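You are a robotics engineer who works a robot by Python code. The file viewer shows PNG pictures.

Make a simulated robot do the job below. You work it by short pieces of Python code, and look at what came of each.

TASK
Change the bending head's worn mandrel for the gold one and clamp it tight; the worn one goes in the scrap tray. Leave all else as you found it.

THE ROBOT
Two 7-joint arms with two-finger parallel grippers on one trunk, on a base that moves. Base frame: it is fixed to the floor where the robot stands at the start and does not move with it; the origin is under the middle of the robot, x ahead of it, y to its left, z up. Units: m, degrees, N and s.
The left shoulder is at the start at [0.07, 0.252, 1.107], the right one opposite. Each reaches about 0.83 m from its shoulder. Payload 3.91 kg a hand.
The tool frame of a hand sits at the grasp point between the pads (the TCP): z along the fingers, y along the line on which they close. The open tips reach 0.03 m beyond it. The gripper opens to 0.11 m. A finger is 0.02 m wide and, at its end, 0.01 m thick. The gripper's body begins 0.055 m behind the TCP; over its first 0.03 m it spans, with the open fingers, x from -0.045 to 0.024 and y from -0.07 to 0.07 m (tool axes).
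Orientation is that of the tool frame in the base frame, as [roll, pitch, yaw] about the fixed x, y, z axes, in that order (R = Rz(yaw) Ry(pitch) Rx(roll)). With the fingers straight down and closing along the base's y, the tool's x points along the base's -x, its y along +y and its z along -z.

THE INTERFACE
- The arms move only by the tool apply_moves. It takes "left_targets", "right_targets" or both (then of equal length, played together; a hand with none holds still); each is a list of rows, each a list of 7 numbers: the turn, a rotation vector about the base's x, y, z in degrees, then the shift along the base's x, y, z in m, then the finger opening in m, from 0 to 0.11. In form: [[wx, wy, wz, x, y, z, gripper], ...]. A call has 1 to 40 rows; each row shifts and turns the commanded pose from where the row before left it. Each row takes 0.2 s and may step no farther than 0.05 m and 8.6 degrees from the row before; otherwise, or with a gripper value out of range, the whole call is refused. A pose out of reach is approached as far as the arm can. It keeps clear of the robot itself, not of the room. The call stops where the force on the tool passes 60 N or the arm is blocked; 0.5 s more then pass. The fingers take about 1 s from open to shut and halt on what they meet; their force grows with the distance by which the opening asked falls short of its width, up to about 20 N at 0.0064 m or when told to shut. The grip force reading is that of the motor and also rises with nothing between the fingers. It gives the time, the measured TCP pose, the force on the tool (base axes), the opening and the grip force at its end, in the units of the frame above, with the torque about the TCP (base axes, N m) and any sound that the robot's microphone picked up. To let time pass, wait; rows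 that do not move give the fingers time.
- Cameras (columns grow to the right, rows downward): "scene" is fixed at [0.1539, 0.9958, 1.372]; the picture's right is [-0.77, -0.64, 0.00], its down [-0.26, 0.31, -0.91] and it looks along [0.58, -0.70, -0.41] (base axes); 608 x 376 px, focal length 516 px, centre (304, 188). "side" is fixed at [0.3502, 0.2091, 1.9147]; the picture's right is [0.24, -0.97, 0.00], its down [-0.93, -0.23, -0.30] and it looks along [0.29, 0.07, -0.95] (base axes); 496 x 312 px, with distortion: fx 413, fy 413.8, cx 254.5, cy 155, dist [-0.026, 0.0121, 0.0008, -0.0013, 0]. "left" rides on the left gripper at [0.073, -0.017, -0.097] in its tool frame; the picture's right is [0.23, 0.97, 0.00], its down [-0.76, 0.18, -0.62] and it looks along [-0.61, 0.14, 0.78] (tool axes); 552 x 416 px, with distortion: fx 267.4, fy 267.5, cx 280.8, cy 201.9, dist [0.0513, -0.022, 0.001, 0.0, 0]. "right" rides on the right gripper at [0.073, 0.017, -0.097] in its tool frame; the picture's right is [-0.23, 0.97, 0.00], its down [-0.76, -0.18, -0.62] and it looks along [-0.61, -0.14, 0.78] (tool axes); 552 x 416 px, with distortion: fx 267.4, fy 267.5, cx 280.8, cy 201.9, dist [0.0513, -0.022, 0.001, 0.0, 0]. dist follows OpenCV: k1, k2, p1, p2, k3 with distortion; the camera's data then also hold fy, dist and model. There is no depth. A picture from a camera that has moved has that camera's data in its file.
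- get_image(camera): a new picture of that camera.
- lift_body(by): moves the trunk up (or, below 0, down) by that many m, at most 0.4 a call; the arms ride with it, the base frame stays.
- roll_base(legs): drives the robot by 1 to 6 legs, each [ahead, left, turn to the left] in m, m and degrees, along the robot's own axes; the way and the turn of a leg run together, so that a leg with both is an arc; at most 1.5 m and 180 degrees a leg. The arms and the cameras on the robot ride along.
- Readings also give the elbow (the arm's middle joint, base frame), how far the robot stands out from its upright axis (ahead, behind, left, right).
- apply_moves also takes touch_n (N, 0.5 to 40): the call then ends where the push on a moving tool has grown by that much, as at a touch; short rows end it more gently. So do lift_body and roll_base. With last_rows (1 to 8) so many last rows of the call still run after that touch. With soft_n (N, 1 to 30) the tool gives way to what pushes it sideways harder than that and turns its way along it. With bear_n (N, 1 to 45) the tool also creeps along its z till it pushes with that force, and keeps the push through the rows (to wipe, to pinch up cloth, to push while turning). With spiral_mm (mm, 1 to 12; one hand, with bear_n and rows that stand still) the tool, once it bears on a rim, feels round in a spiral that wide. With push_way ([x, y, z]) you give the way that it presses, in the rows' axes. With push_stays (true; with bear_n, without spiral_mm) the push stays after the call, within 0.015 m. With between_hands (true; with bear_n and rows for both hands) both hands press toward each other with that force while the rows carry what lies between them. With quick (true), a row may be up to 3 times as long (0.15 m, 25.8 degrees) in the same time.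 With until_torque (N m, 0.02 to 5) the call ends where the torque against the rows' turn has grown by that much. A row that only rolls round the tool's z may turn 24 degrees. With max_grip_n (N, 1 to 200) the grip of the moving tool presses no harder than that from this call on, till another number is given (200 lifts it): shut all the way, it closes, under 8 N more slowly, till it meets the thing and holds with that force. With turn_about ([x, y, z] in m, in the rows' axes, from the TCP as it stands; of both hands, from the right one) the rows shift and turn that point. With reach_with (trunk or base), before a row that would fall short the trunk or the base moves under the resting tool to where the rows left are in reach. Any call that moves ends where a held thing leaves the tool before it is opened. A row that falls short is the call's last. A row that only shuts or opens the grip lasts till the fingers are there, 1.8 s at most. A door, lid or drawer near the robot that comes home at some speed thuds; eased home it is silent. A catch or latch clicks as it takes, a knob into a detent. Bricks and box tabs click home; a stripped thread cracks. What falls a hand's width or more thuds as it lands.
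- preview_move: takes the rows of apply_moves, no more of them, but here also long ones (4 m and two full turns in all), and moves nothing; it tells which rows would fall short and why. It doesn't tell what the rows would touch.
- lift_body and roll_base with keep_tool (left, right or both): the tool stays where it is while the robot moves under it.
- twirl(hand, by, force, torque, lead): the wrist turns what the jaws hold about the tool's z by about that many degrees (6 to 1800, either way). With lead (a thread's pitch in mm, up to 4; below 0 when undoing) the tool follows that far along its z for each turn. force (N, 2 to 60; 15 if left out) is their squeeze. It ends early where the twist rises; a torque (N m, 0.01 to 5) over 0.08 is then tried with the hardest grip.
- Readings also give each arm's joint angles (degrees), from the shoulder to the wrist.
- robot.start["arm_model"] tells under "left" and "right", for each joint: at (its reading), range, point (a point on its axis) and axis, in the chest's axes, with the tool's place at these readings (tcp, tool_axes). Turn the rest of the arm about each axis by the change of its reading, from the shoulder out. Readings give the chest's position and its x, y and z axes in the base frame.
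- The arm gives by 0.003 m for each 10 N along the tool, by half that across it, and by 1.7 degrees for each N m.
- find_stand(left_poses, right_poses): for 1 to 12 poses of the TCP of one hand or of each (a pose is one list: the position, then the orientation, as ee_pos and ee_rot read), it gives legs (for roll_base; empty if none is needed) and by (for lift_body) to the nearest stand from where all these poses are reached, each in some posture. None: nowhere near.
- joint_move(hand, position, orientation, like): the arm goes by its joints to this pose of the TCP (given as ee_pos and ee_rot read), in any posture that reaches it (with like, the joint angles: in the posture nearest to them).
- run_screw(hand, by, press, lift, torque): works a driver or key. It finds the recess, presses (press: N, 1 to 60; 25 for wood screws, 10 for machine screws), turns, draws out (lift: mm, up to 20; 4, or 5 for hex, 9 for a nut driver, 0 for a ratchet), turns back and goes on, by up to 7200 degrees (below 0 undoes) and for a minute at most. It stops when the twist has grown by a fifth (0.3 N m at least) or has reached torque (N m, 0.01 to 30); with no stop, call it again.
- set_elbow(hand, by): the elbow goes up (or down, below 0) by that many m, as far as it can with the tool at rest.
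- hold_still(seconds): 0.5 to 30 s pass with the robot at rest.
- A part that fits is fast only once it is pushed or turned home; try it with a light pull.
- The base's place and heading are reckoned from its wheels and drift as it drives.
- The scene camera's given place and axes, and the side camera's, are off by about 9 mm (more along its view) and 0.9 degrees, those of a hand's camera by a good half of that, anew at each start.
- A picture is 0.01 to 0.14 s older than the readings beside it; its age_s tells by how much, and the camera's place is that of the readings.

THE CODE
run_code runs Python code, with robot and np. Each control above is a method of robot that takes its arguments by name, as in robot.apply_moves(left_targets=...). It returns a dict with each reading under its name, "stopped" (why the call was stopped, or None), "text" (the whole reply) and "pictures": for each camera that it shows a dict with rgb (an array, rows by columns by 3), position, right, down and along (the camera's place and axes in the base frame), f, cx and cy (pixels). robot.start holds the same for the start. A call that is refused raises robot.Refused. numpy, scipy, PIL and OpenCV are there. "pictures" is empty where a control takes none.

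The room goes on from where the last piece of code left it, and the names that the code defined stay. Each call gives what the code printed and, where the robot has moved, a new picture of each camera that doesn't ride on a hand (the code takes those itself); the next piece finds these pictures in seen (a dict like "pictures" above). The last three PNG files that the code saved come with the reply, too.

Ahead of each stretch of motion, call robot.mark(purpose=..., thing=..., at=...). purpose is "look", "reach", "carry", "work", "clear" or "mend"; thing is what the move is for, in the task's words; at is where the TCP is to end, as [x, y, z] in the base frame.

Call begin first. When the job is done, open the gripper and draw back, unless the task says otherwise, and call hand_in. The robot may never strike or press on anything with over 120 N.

Request:
begin()

```text
The code runs in /workdir/runs/start0.
clock: 0.0
left_ee_pos: [0.3898, 0.4063, 1.1114]
left_ee_rot: [-179.8, 0.0, -179.8]
left_ft_force: [-0.3, 0.7, -0.3]
left_ft_torque: [-0.01, -0.02, 0.02]
left_width: 0.1097
left_finger_force: 0.1
left_joint angles: [19.4, 114.0, 29.7, 113.1, 119.3, -96.7, 33.3]
left_elbow: [0.1218, 0.5486, 1.2508]
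right_ee_pos: [0.4319, -0.0014, 1.1406]
right_ee_rot: [179.9, -0.1, 180.0]
right_ft_force: [0.4, 0.6, -0.5]
right_ft_torque: [-0.02, -0.02, 0.01]
right_width: 0.1101
right_finger_force: 0.1
right_joint angles: [138.8, 11.1, -74.6, 90.4, 110.4, -108.0, 85.2]
right_elbow: [0.3821, -0.2878, 1.2256]
trunk travel left (down, up): [-0.372, 0.143]
robot x, y, heading: [-0.0024, -0.0002, -0.2]
stands out: [0.482, 0.3, 0.629, 0.354]
chest position: [0.052, -0.0007, 1.1172]
chest axes: [[0.8728, 0.0, -0.4881], [0.0, 1.0, 0.0], [0.4881, 0.0, 0.8728]]
at 0 s; pictures: scene, side
```

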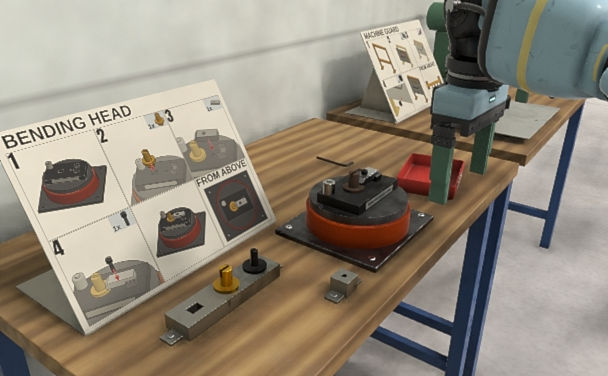

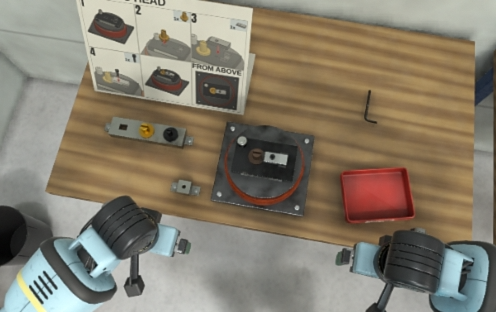

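```python
from PIL import Image
import cv2
print(robot.start.keys())
def save(im,name,box=None,s=1):
    a=im['rgb'] if isinstance(im,dict) else im
    I=Image.fromarray(a)
    if box: I=I.crop(box)
    I=I.resize((int(I.width*s),int(I.height*s)),Image.LANCZOS)
    I.save(name)
P=robot.start['pictures']
for k,v in P.items(): print(k,{a:b for a,b in v.items() if a!='rgb'})
save(P['scene'],'a.png',(0,70,290,340),4)
save(P['scene'],'b.png',(260,130,480,310),5)
save(P['side'],'c.png',(70,0,430,240),3.5)
print(robot.start['arm_model'])
```

```text
dict_keys(['stopped', 'text', 'clock', 'left_ee_pos', 'left_ee_rot', 'left_ft_force', 'left_ft_torque', 'left_width', 'left_finger_force', 'left_joint angles', 'left_elbow', 'right_ee_pos', 'right_ee_rot', 'right_ft_force', 'right_ft_torque', 'right_width', 'right_finger_force', 'right_joint angles', 'right_elbow', 'trunk travel left (down, up)', 'robot x, y, heading', 'stands out', 'chest position', 'chest axes', 'pictures', 'arm_model'])
scene {'position': array([0.1539, 0.9958, 1.372 ]), 'right': array([-0.7708, -0.6371,  0.    ]), 'down': array([-0.2602,  0.3148, -0.9128]), 'along': array([ 0.5815, -0.7036, -0.4084]), 'f': 516.5, 'cx': 304.0, 'cy': 188.0, 'age_s': 0.086}
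right {'position': array([0.3601, 0.0147, 1.2391]), 'right': array([ 0.2268,  0.9739, -0.0013]), 'down': array([ 0.7615, -0.1765,  0.6237]), 'along': array([ 0.6073, -0.1424, -0.7817]), 'f': 267.4, 'cx': 280.8, 'cy': 201.9, 'fy': 267.5, 'dist': array([ 0.0513, -0.022 ,  0.001 ,  0.    ,  0.    ]), 'model': 'radial', 'age_s': 0.108}
left {'position': array([0.3147, 0.3901, 1.2066]), 'right': array([-0.2278,  0.9737, -0.0011]), 'down': array([0.7605, 0.1786, 0.6242]), 'along': array([ 0.608 ,  0.1413, -0.7813]), 'f': 267.4, 'cx': 280.8, 'cy': 201.9, 'fy': 267.5, 'dist': array([ 0.0513, -0.022 ,  0.001 ,  0.    ,  0.    ]), 'model': 'radial', 'age_s': 0.108}
side {'position': array([0.3502, 0.2091, 1.9147]), 'right': array([ 0.2372, -0.9715,  0.    ]), 'down': array([-0.9268, -0.2263, -0.2998]), 'along': array([ 0.2913,  0.0711, -0.954 ]), 'f': 413.0, 'cx': 254.5, 'cy': 155.0, 'fy': 413.8, 'dist': array([-0.026 ,  0.0121,  0.0008, -0.0013,  0.    ]), 'model': 'radial', 'age_s': 0.113}
{'left': {'at': [19.43, 114.0, 29.73, 113.11, 119.3, -96.74, 33.28], 'range': [[-66.0, 170.0], [-23.0, 147.0], [-147.0, 147.0], [2.0, 144.0], [-164.0, 164.0], [-115.0, 115.0], [-172.0, 172.0]], 'point': [[0.02, 0.182, 0.0], [0.02, 0.252, 0.0], [0.0065, 0.3432, 0.0383], [-0.005, 0.55, 0.1492], [0.0648, 0.5193, 0.2181], [0.2042, 0.4056, 0.3243], [0.2311, 0.4056, 0.2763]], 'axis': [[0.0, -1.0, 0.0], [0.943, 0.0, 0.3327], [0.1354, -0.9135, -0.3836], [0.7317, 0.3532, -0.583], [-0.6676, 0.5442, -0.5081], [-0.4782, -0.8365, -0.2676], [-0.4883, -0.0001, 0.8727]], 'slides': [False, False, False, False, False, False, False], 'tcp': [0.297, 0.4056, 0.1585], 'tool_axes': [[-0.8727, -0.001, -0.4883], [-0.0009, 1.0, -0.0004], [0.4883, 0.0001, -0.8727]]}, 'right': {'at': [138.81, 11.08, -74.63, 90.36, 110.37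, -108.04, 85.19], 'range': [[-66.0, 170.0], [-23.0, 147.0], [-147.0, 147.0], [2.0, 144.0], [-164.0, 164.0], [-115.0, 115.0], [-172.0, 172.0]], 'point': [[0.02, -0.182, 0.0], [0.02, -0.252, 0.0], [0.0845, -0.2712, 0.0737], [0.2328, -0.2876, 0.2552], [0.2442, -0.2, 0.3078], [0.2272, -0.0021, 0.3724], [0.254, -0.0021, 0.3244]], 'axis': [[0.0, -1.0, 0.0], [0.7525, 0.0, -0.6586], [0.6464, -0.1921, 0.7385], [-0.7591, -0.2601, 0.5968], [-0.0814, 0.9475, 0.3093], [0.8697, -0.0841, 0.4863], [0.488, 0.0, -0.8728]], 'slides': [False, False, False, False, False, False, False], 'tcp': [0.3199, -0.0021, 0.2066], 'tool_axes': [[-0.8728, 0.0002, -0.488], [0.0001, 1.0, 0.0001], [0.488, 0.0, -0.8728]]}}
at 0 s; pictures: a.png, b.png, c.png
```

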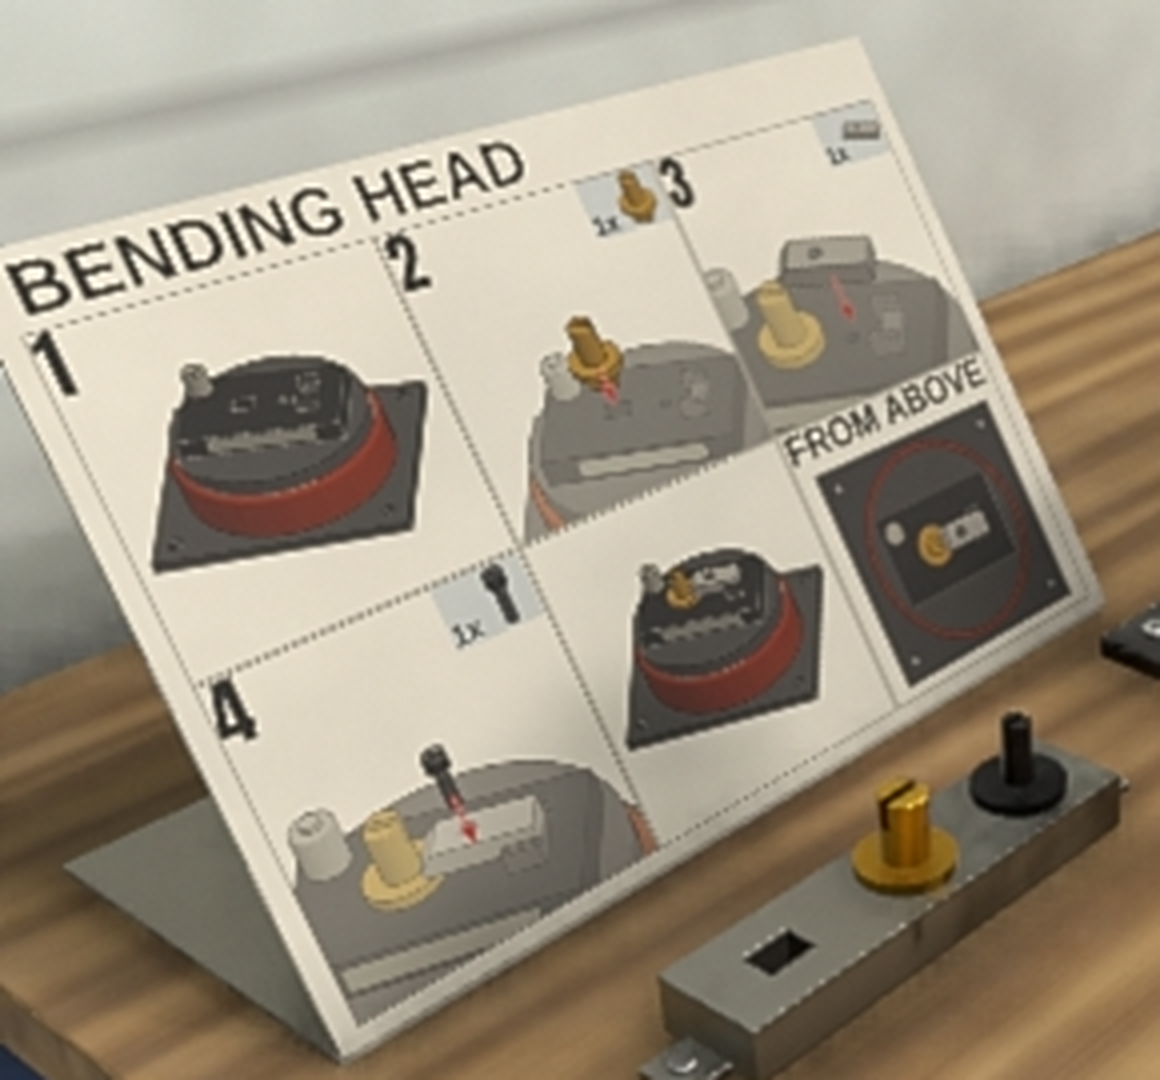

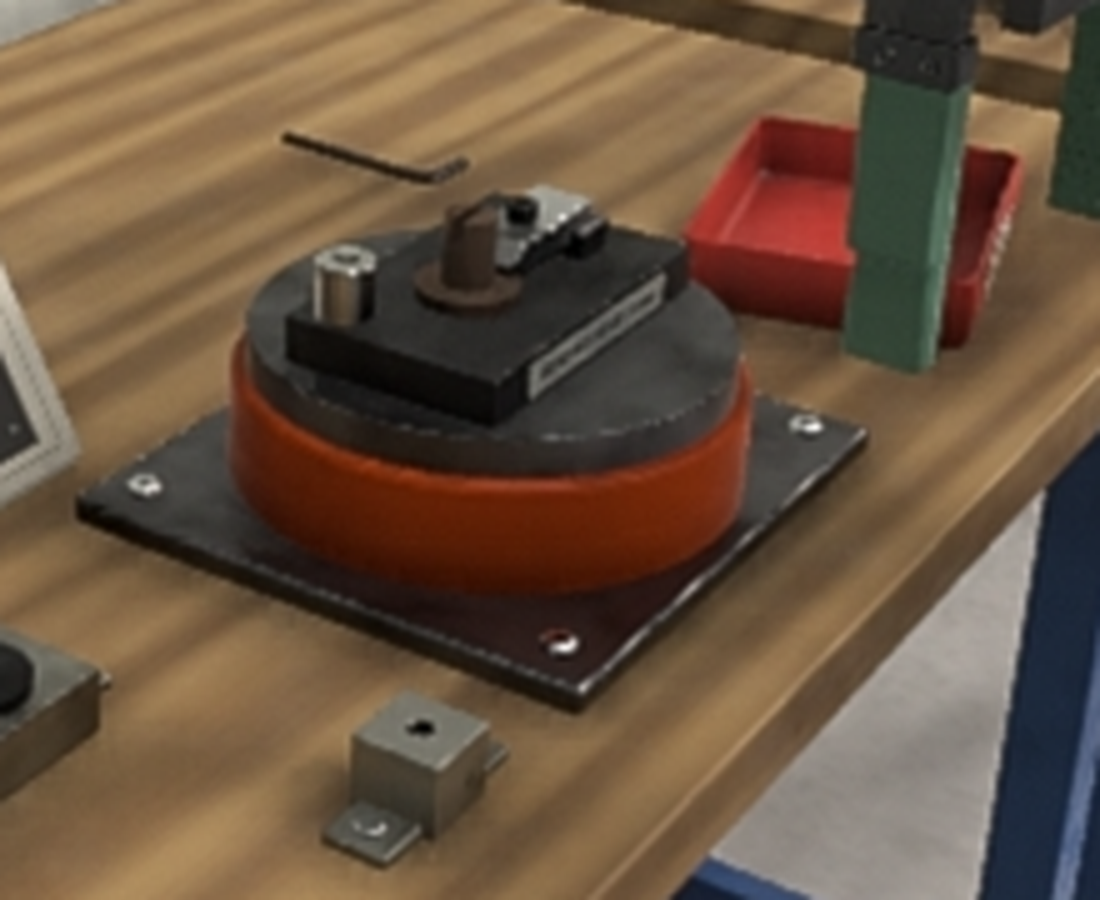

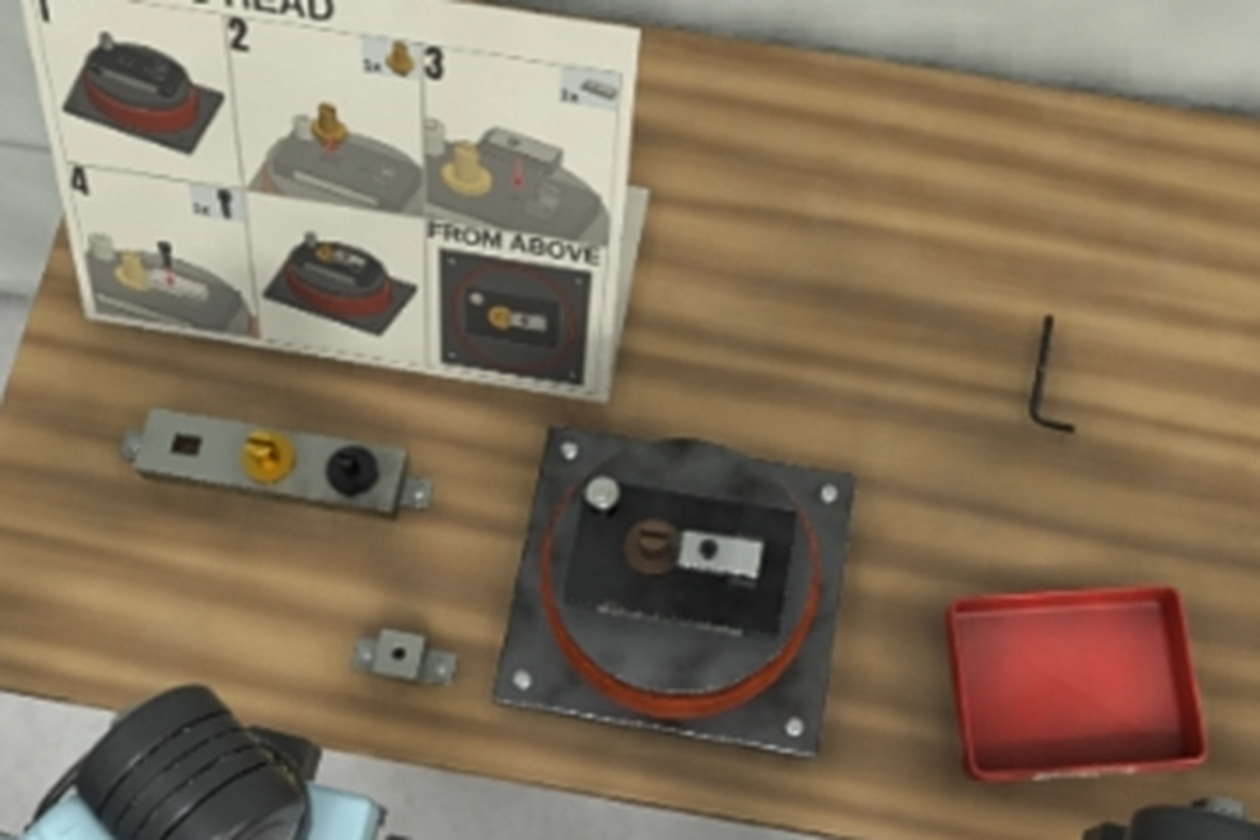

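```python
L=robot.get_image(camera='left'); Rr=robot.get_image(camera='right')
print(L.keys())
L=L['pictures']['left'] if 'pictures' in L else L
Rr=Rr['pictures']['right'] if 'pictures' in Rr else Rr
save(L,'a.png',None,2.5); save(Rr,'b.png',None,2.5)
```

```text
dict_keys(['stopped', 'text', 'taken', 'pictures'])
at 0 s; pictures: a.png, b.png
```

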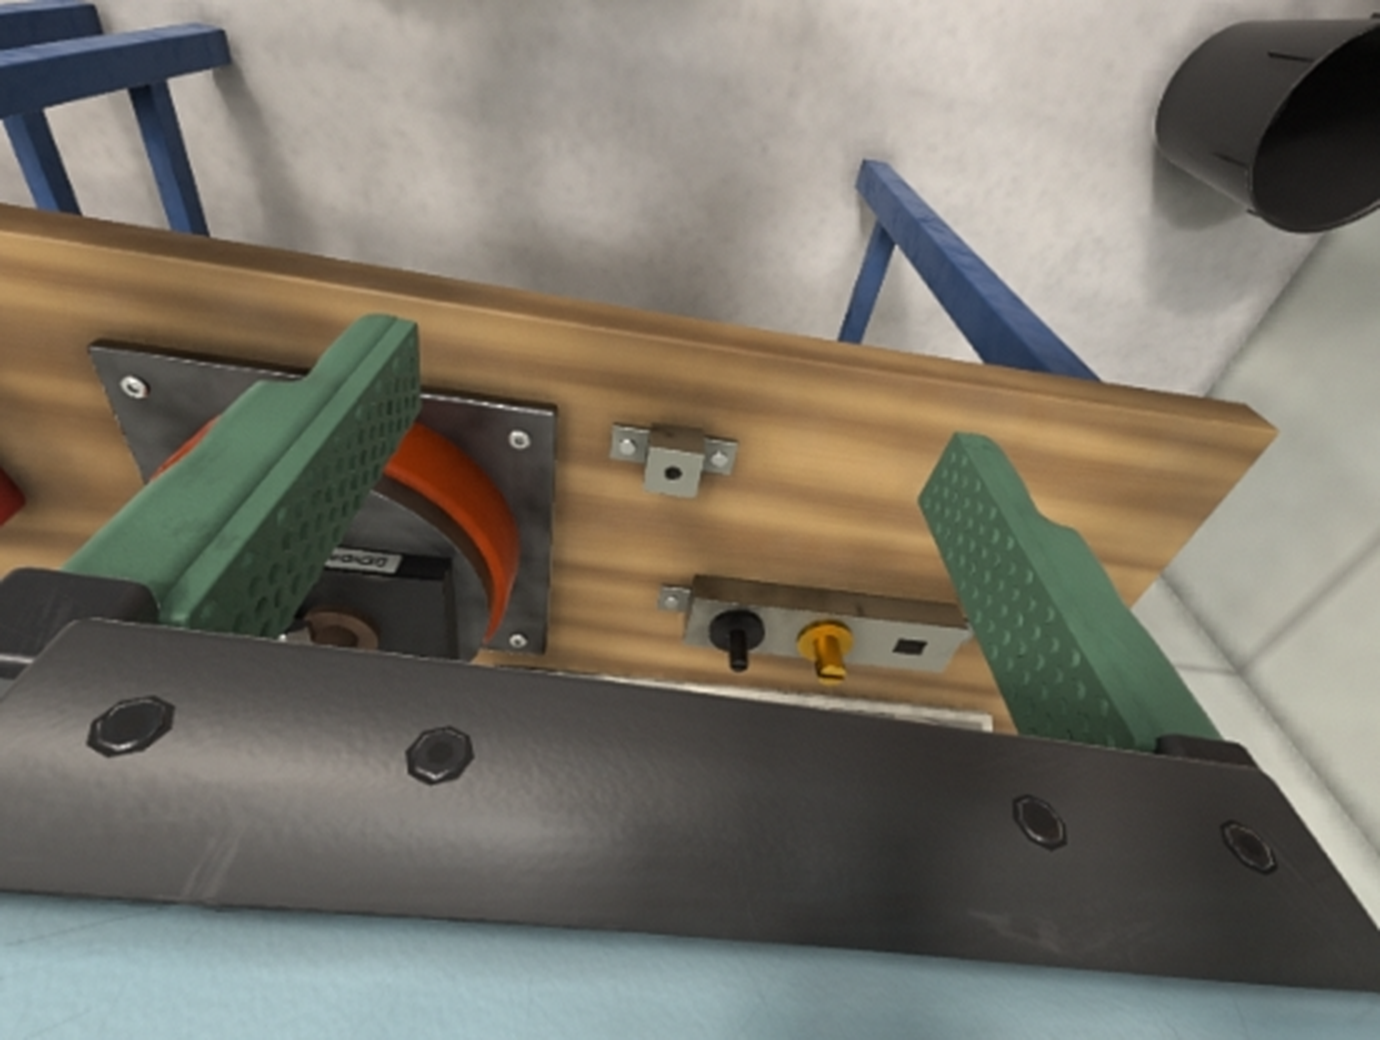

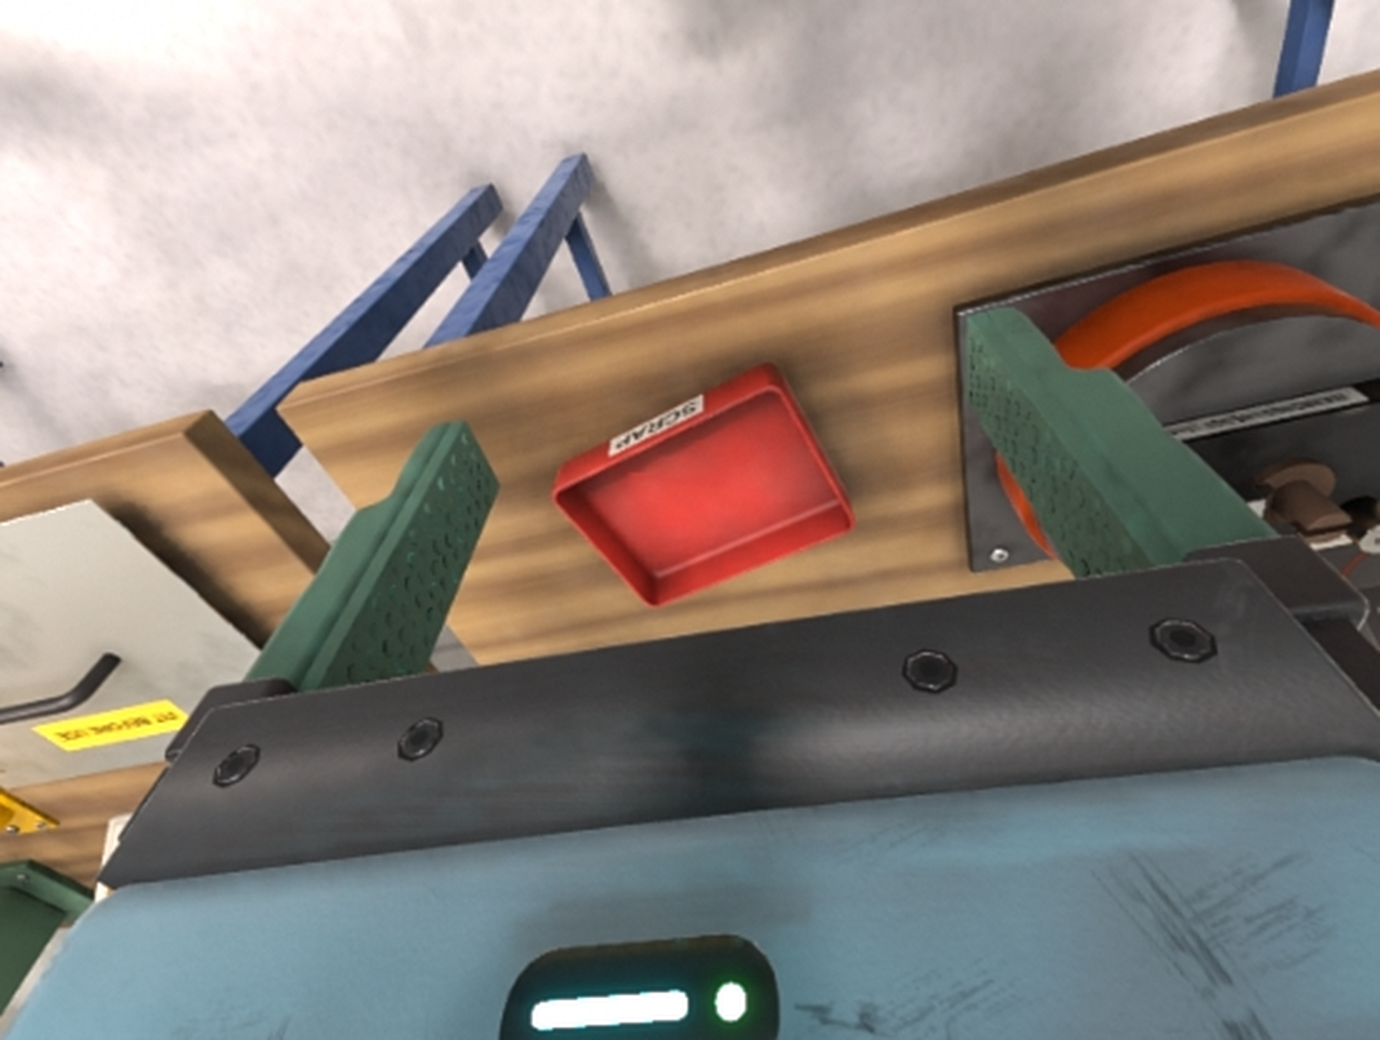

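```python
from scipy.spatial.transform import Rotation as Rot
from PIL import ImageDraw
def pic(c):
    return robot.get_image(camera=c)['pictures'][c]
def KD(c):
    K=np.array([[c['f'],0,c['cx']],[0,c.get('fy',c['f']),c['cy']],[0,0,1.]])
    return K,np.array(c.get('dist',np.zeros(5)),float)
def ray(c,uv):
    K,D=KD(c)
    x,y=cv2.undistortPoints(np.array([[uv]],float),K,D)[0,0]
    d=x*np.array(c['right'])+y*np.array(c['down'])+np.array(c['along'])
    return np.array(c['position'],float),d/np.linalg.norm(d)
def proj(c,p):
    K,D=KD(c); p=np.atleast_2d(np.array(p,float))
    M=np.array([c['right'],c['down'],c['along']])
    q=(p-np.array(c['position']))@M.T
    return cv2.projectPoints(q,np.zeros(3),np.zeros(3),K,D)[0].reshape(-1,2).squeeze()
def onz(c,uv,z):
    o,d=ray(c,uv); return o+d*(z-o[2])/d[2]
def tri(*obs):
    A=np.zeros((3,3));b=np.zeros(3);rs=[]
    for c,uv in obs:
        o,d=ray(c,uv);M=np.eye(3)-np.outer(d,d);A+=M;b+=M@o;rs.append((M,o))
    p=np.linalg.solve(A,b)
    return p,[round(float(np.linalg.norm(M@(p-o))*1000),1) for M,o in rs]
def zoom(im,name,box,s,step=10,gam=1.0,pts=None):
    a=im['rgb'] if isinstance(im,dict) else im
    a=(255*(a/255.)**gam).astype(np.uint8)
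    I=Image.fromarray(a).crop(box); I=I.resize((int(I.width*s),int(I.height*s)),Image.BICUBIC)
    d=ImageDraw.Draw(I)
    for u in range((box[0]//step+1)*step,box[2],step):
        x=(u-box[0]+.5)*s; d.line([(x,0),(x,8)],fill='cyan'); d.text((x+2,8),str(u),fill='cyan')
    for v in range((box[1]//step+1)*step,box[3],step):
        y=(v-box[1]+.5)*s; d.line([(0,y),(8,y)],fill='cyan'); d.text((10,y-5),str(v),fill='cyan')
    if pts is not None:
        for u,v in np.atleast_2d(pts):
            x=(u-box[0]+.5)*s;y=(v-box[1]+.5)*s; d.ellipse([x-1.5,y-1.5,x+1.5,y+1.5],fill='lime')
    I.save(name)
def avg(c,n=8):
    ps=[pic(c) for _ in range(n)]
    p=dict(ps[-1]); p['rgb']=np.mean([q['rgb'].astype(float) for q in ps],0).round().astype(np.uint8); return p
np.set_printoptions(precision=4,suppress=True)
S0=avg('scene');D0=avg('side');L0=avg('left');R0=avg('right')
zoom(S0,'a.png',(270,145,440,310),7,gam=.7)
zoom(D0,'b.png',(205,110,325,225),10,gam=.7)
zoom(D0,'c.png',(345,80,395,135),16,gam=.8)
```

```text
at 0 s; pictures: a.png, b.png, c.png
```

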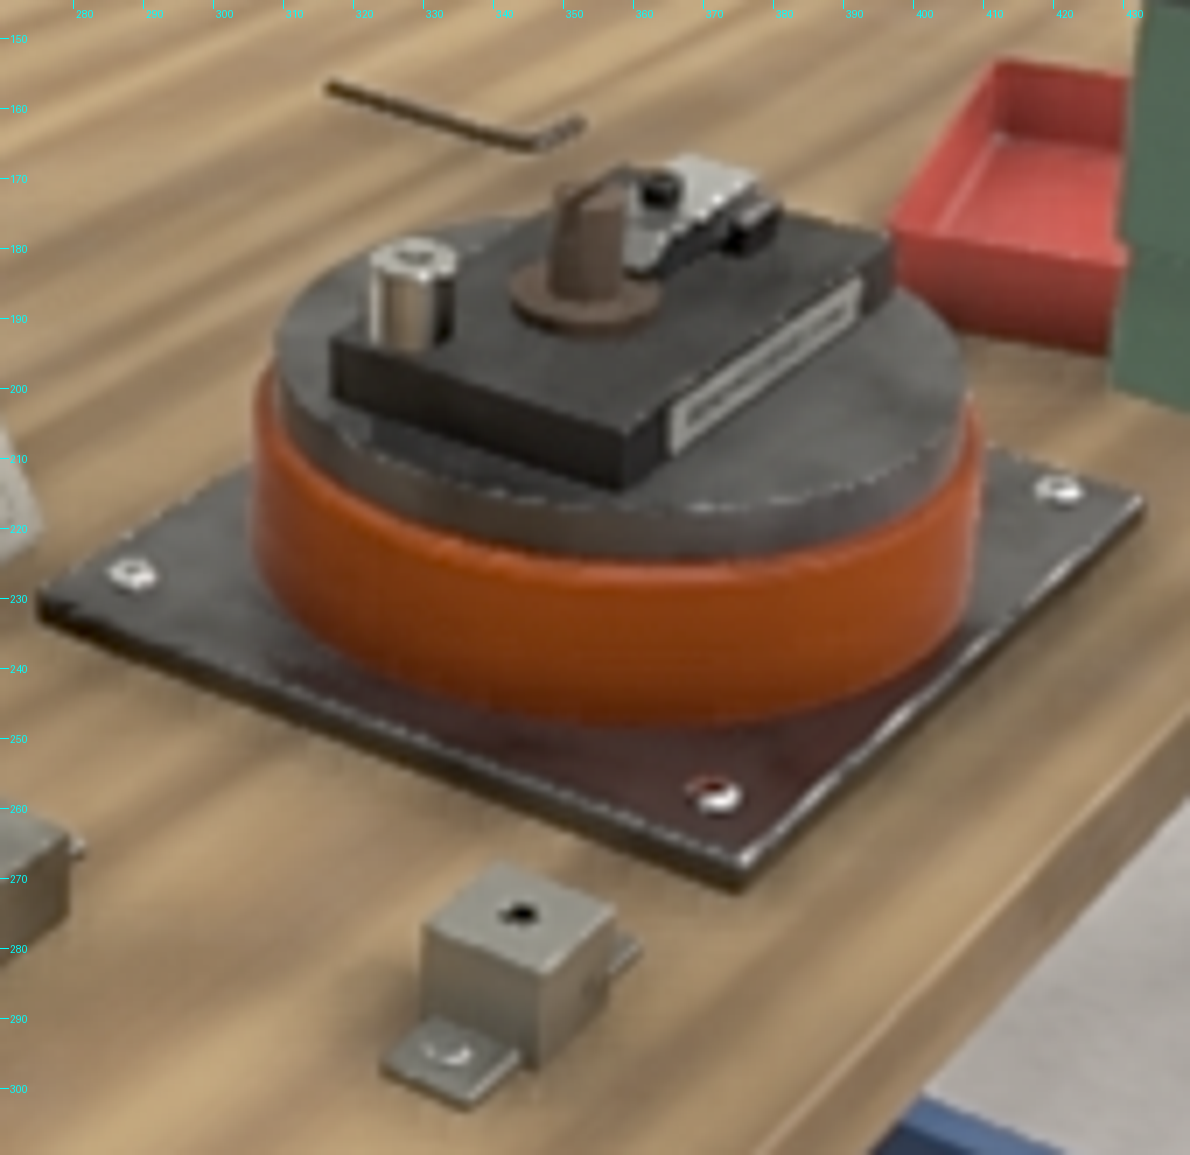

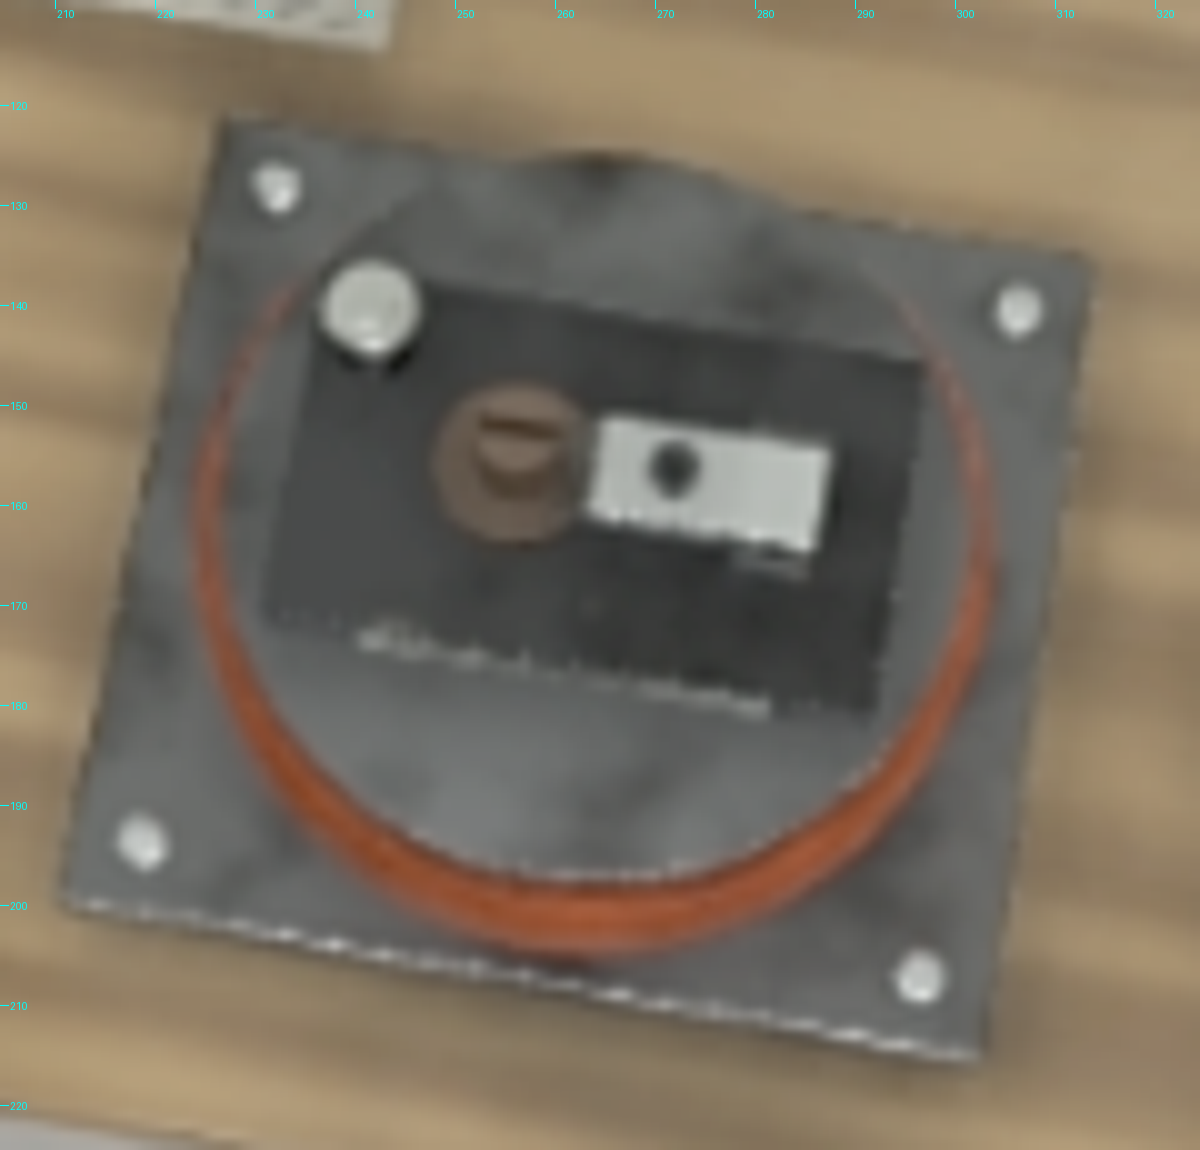

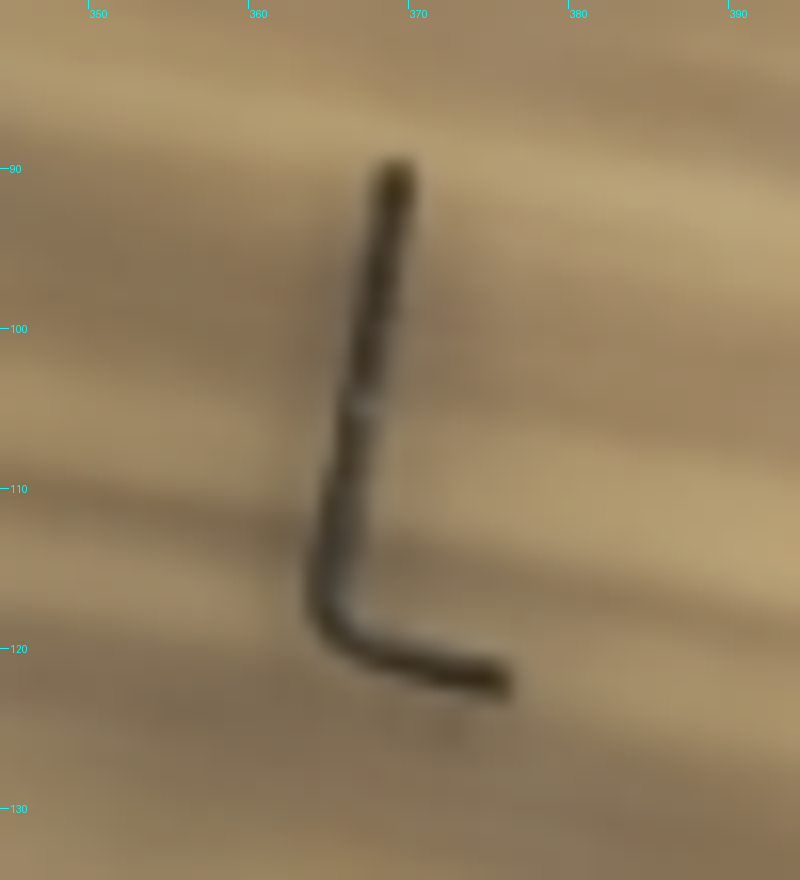

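```python
zoom(L0,'a.png',(20,120,410,290),4,20,gam=.8)
zoom(D0,'b.png',(95,105,215,205),10,gam=.8)
zoom(S0,'c.png',(150,235,295,350),8,gam=.8)
print('boltNL',tri((S0,(371.5,257.8)),(D0,(218.8,193.7)),(L0,(207.3,175.3))))
print('boltNR',tri((S0,(420.8,214.3)),(D0,(296.4,207.1)),(L0,(53,154.2))))
print('boltFL',tri((S0,(288.5,226.4)),(D0,(232.2,128.1)),(L0,(206.7,256))))
print('boltFR',tri((D0,(306.3,140.5)),(R0,(399.2,221.5))))
print('holder',tri((S0,(343.8,275.1)),(D0,(183.5,186.3)),(L0,(268.8,188.7))))
print('screw',tri((S0,(363.8,170.3)),(D0,(271.9,156.0))))
print('roller',tri((S0,(328.6,181.3)),(D0,(241.6,140.2))))
print('mandrel',tri((S0,(353.7,172.3)),(D0,(256.3,152.8))))
print('keylong',tri((S0,(316.3,157)),(D0,(369.3,89.7))))
print('keyshort',tri((S0,(352.5,162)),(D0,(376.3,122.2))))
print('keycorner',tri((S0,(346,165.7)),(D0,(364,120))))
```

```text
boltNL (array([0.5385, 0.343 , 0.9032]), [6.5, 4.2, 9.3])
boltNR (array([0.5497, 0.1511, 0.9059]), [6.0, 2.7, 8.3])
boltFL (array([0.716 , 0.3529, 0.9018]), [10.0, 6.0, 13.1])
boltFR (array([0.7478, 0.1575, 0.8608]), [4.4, 4.4])
holder (array([0.5344, 0.4295, 0.9136]), [7.2, 6.0, 10.7])
screw (array([0.6348, 0.2376, 1.0091]), [1.0, 1.0])
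roller (array([0.6572, 0.3154, 1.0063]), [1.8, 1.8])
mandrel (array([0.632 , 0.274 , 1.0171]), [1.8, 1.8])
keylong (array([0.9121, 0.0273, 0.9075]), [1.5, 1.5])
keyshort (array([ 0.8235, -0.0056,  0.9061]), [1.3, 1.3])
keycorner (array([0.8209, 0.027 , 0.907 ]), [0.7, 0.7])
at 0 s; pictures: a.png, b.png, c.png
```

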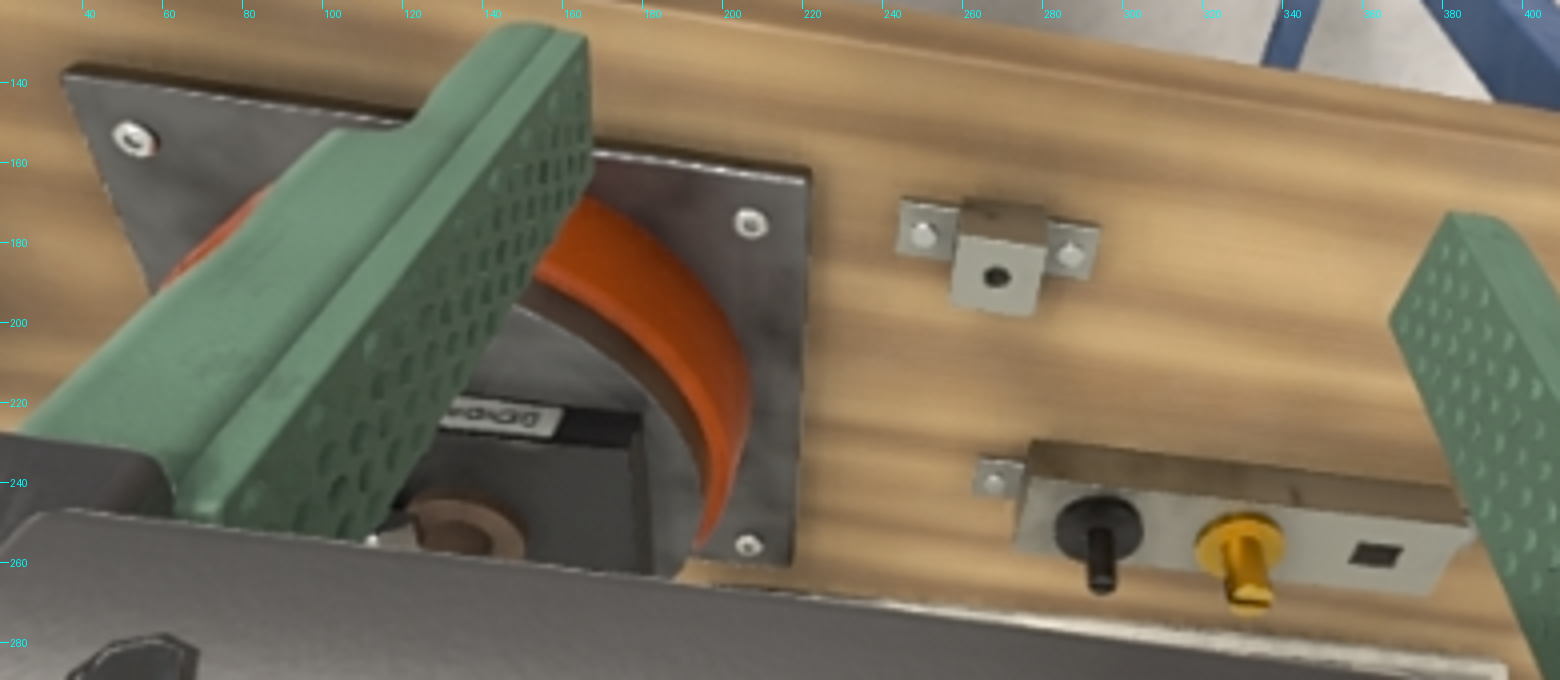

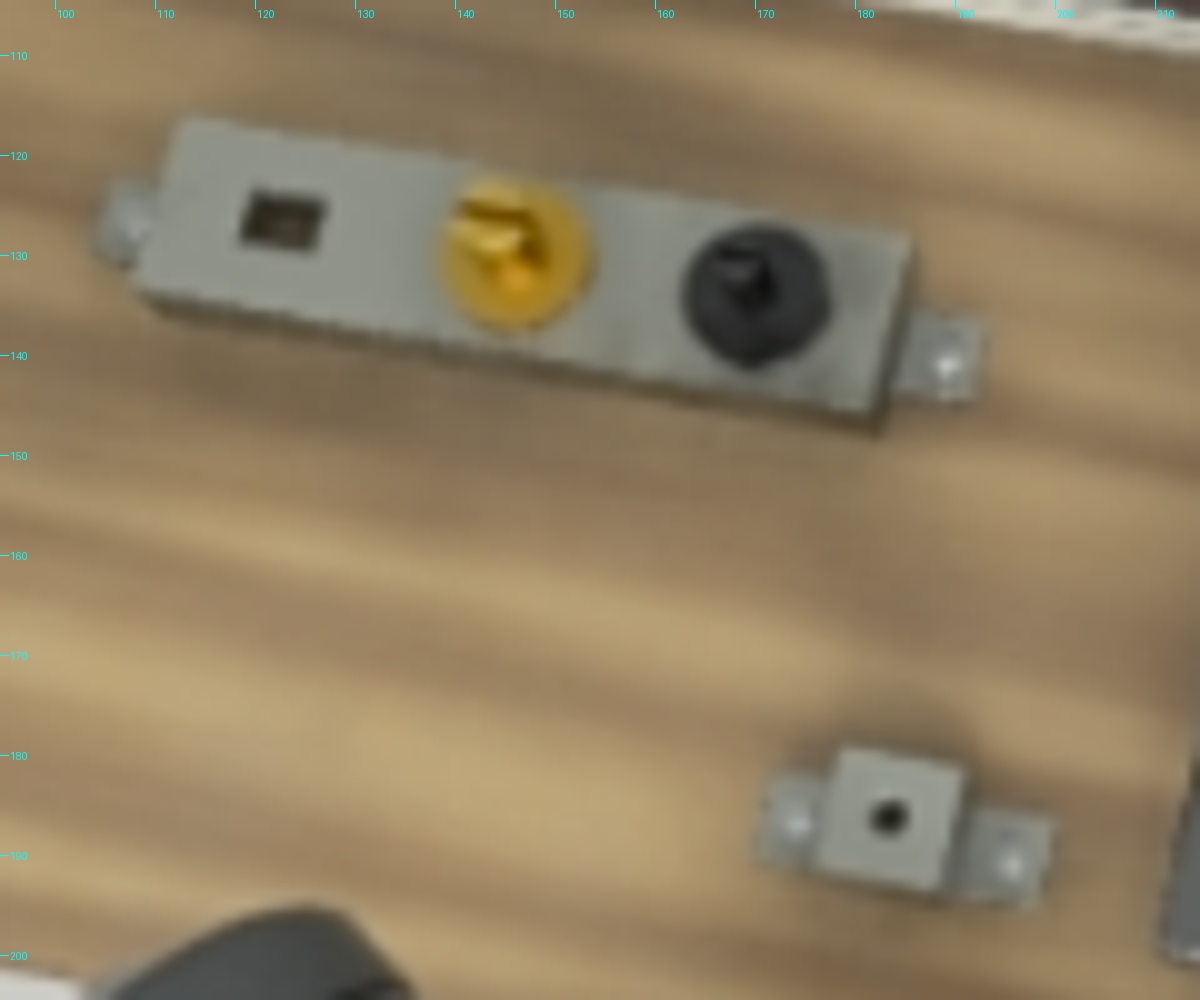

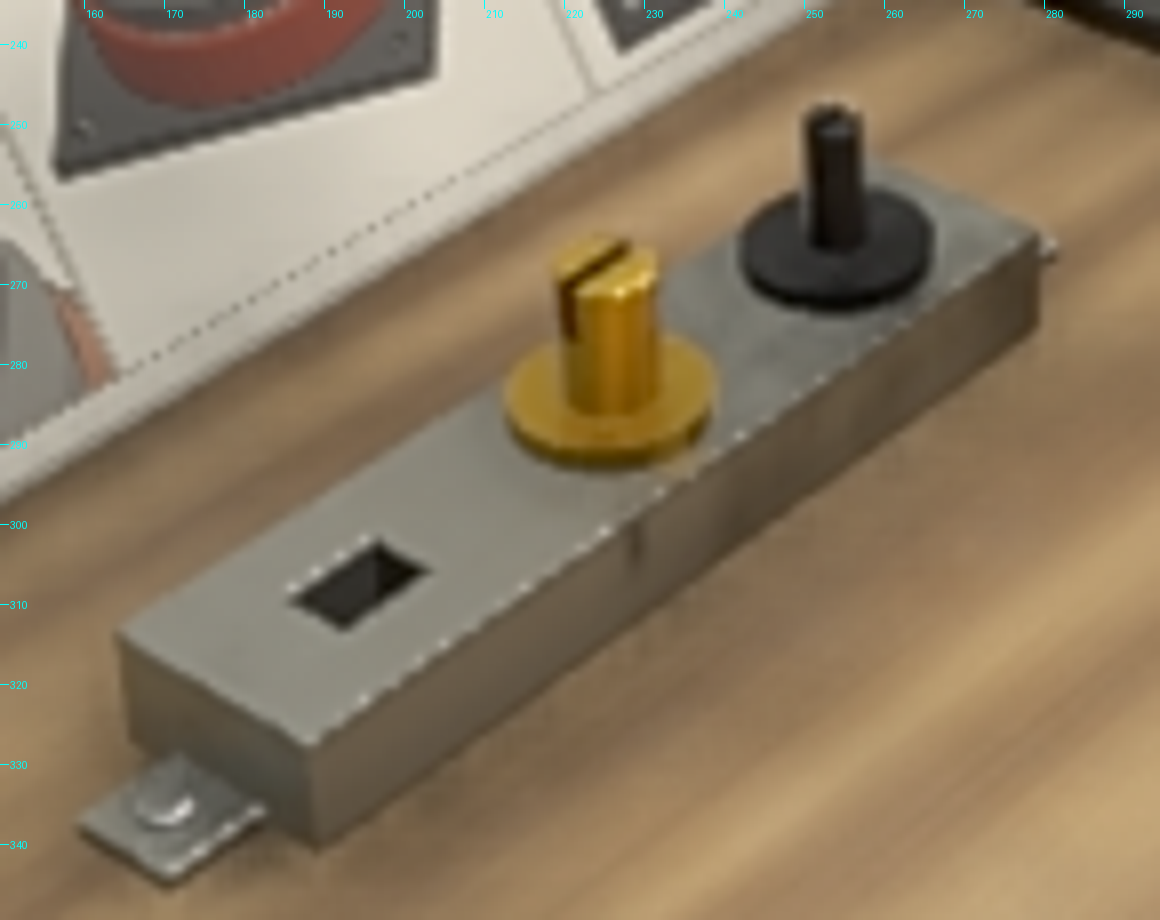

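```python
st=robot.start
def RM(e): return Rot.from_euler('xyz',e,degrees=True).as_matrix()
def EU(R): return Rot.from_matrix(R).as_euler('xyz',degrees=True)
def pose(r,h): return np.array(r[h+'_ee_pos'],float),RM(r[h+'_ee_rot'])
for h,c,n in(('left',L0,'a.png'),('right',R0,'b.png')):
    p,R=pose(st,h)
    print(h,st[h+'_ee_pos'],st[h+'_ee_rot'],R.T@(c['position']-p),R.T@c['right'],R.T@c['down'],R.T@c['along'],c['position'],P[h]['position'])
    pts=[p+R@np.array([sx*.01,sy*yy,zz]) for sx in(-1,1) for sy in(-1,1) for yy,zz in((.055,.03),(.065,.03),(.055,0),(.055,-.03))]
    zoom(c,n,(100,100,460,280),4.2,20,pts=proj(c,pts))
print(robot.get_image(camera='left')['text'])
for uv in[(46,191),(200,221),(340,246),(473,41),(255,11)]: print(uv,onz(D0,uv,.9))
for uv in[(341,172),(406,167),(415,217),(347,223)]: print('tray',onz(D0,uv,.94))
print('gold',tri((S0,(225.3,267.5)),(D0,(143.9,125.5))))
print('card',onz(D0,(243,114),.9),onz(D0,(95,91),.9),tri((S0,(214.5,79.5)),(D0,(253,8))))
Rd=RM([180,0,180]); RD=Rot.from_euler('x',90,degrees=True).as_matrix()@Rd
print(EU(RD))
print(robot.find_stand(right_poses=[[.89,.027,.925,180,0,180],[.70,.21,1.03,*EU(RD)]],left_poses=[[.635,.238,1.03,180,0,180],[.68,.53,.97,180,0,180]]))
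```

```text
left [0.3898, 0.4063, 1.1114] [-179.8, 0.0, -179.8] [ 0.0752 -0.0163 -0.0951] [ 0.2244  0.9745 -0.0023] [-0.7611  0.1738 -0.6248] [-0.6085  0.1419  0.7808] [0.3147 0.3901 1.2066] [0.3147 0.3901 1.2066]
right [0.4319, -0.0014, 1.1406] [179.9, -0.1, 180.0] [ 0.072   0.0163 -0.0983] [-0.2268  0.9739  0.0026] [-0.7604 -0.1754 -0.6253] [-0.6087 -0.1438  0.7804] [0.3601 0.0147 1.2391] [0.3601 0.0147 1.2391]
taken
(46, 191) [0.4437 0.772  0.9   ]
(200, 221) [0.4638 0.3744 0.9   ]
(340, 246) [0.4858 0.0295 0.9   ]
(473, 41) [ 1.1384 -0.2401  0.9   ]
(255, 11) [1.0855 0.3869 0.9   ]
tray [0.6558 0.0658 0.94  ]
tray [ 0.7064 -0.0881  0.94  ]
tray [ 0.5888 -0.1251  0.94  ]
tray [0.5367 0.03   0.94  ]
gold (array([0.6552, 0.5691, 0.9524]), [1.9, 1.9])
card [0.7636 0.3415 0.9   ] [0.7342 0.7486 0.9   ] (array([0.9066, 0.3489, 1.1587]), [2.0, 2.0])
[ 90.   0. 180.]
{'stopped': None, 'text': 'legs: [[0.3, 0.075, 0.0], [0.0, 0.0, 15.0]]\nby: 0.0', 'legs': [[0.3, 0.075, 0.0], [0.0, 0.0, 15.0]], 'by': 0.0, 'pictures': {}}
at 0 s; pictures: scene, side, a.png, b.png
```

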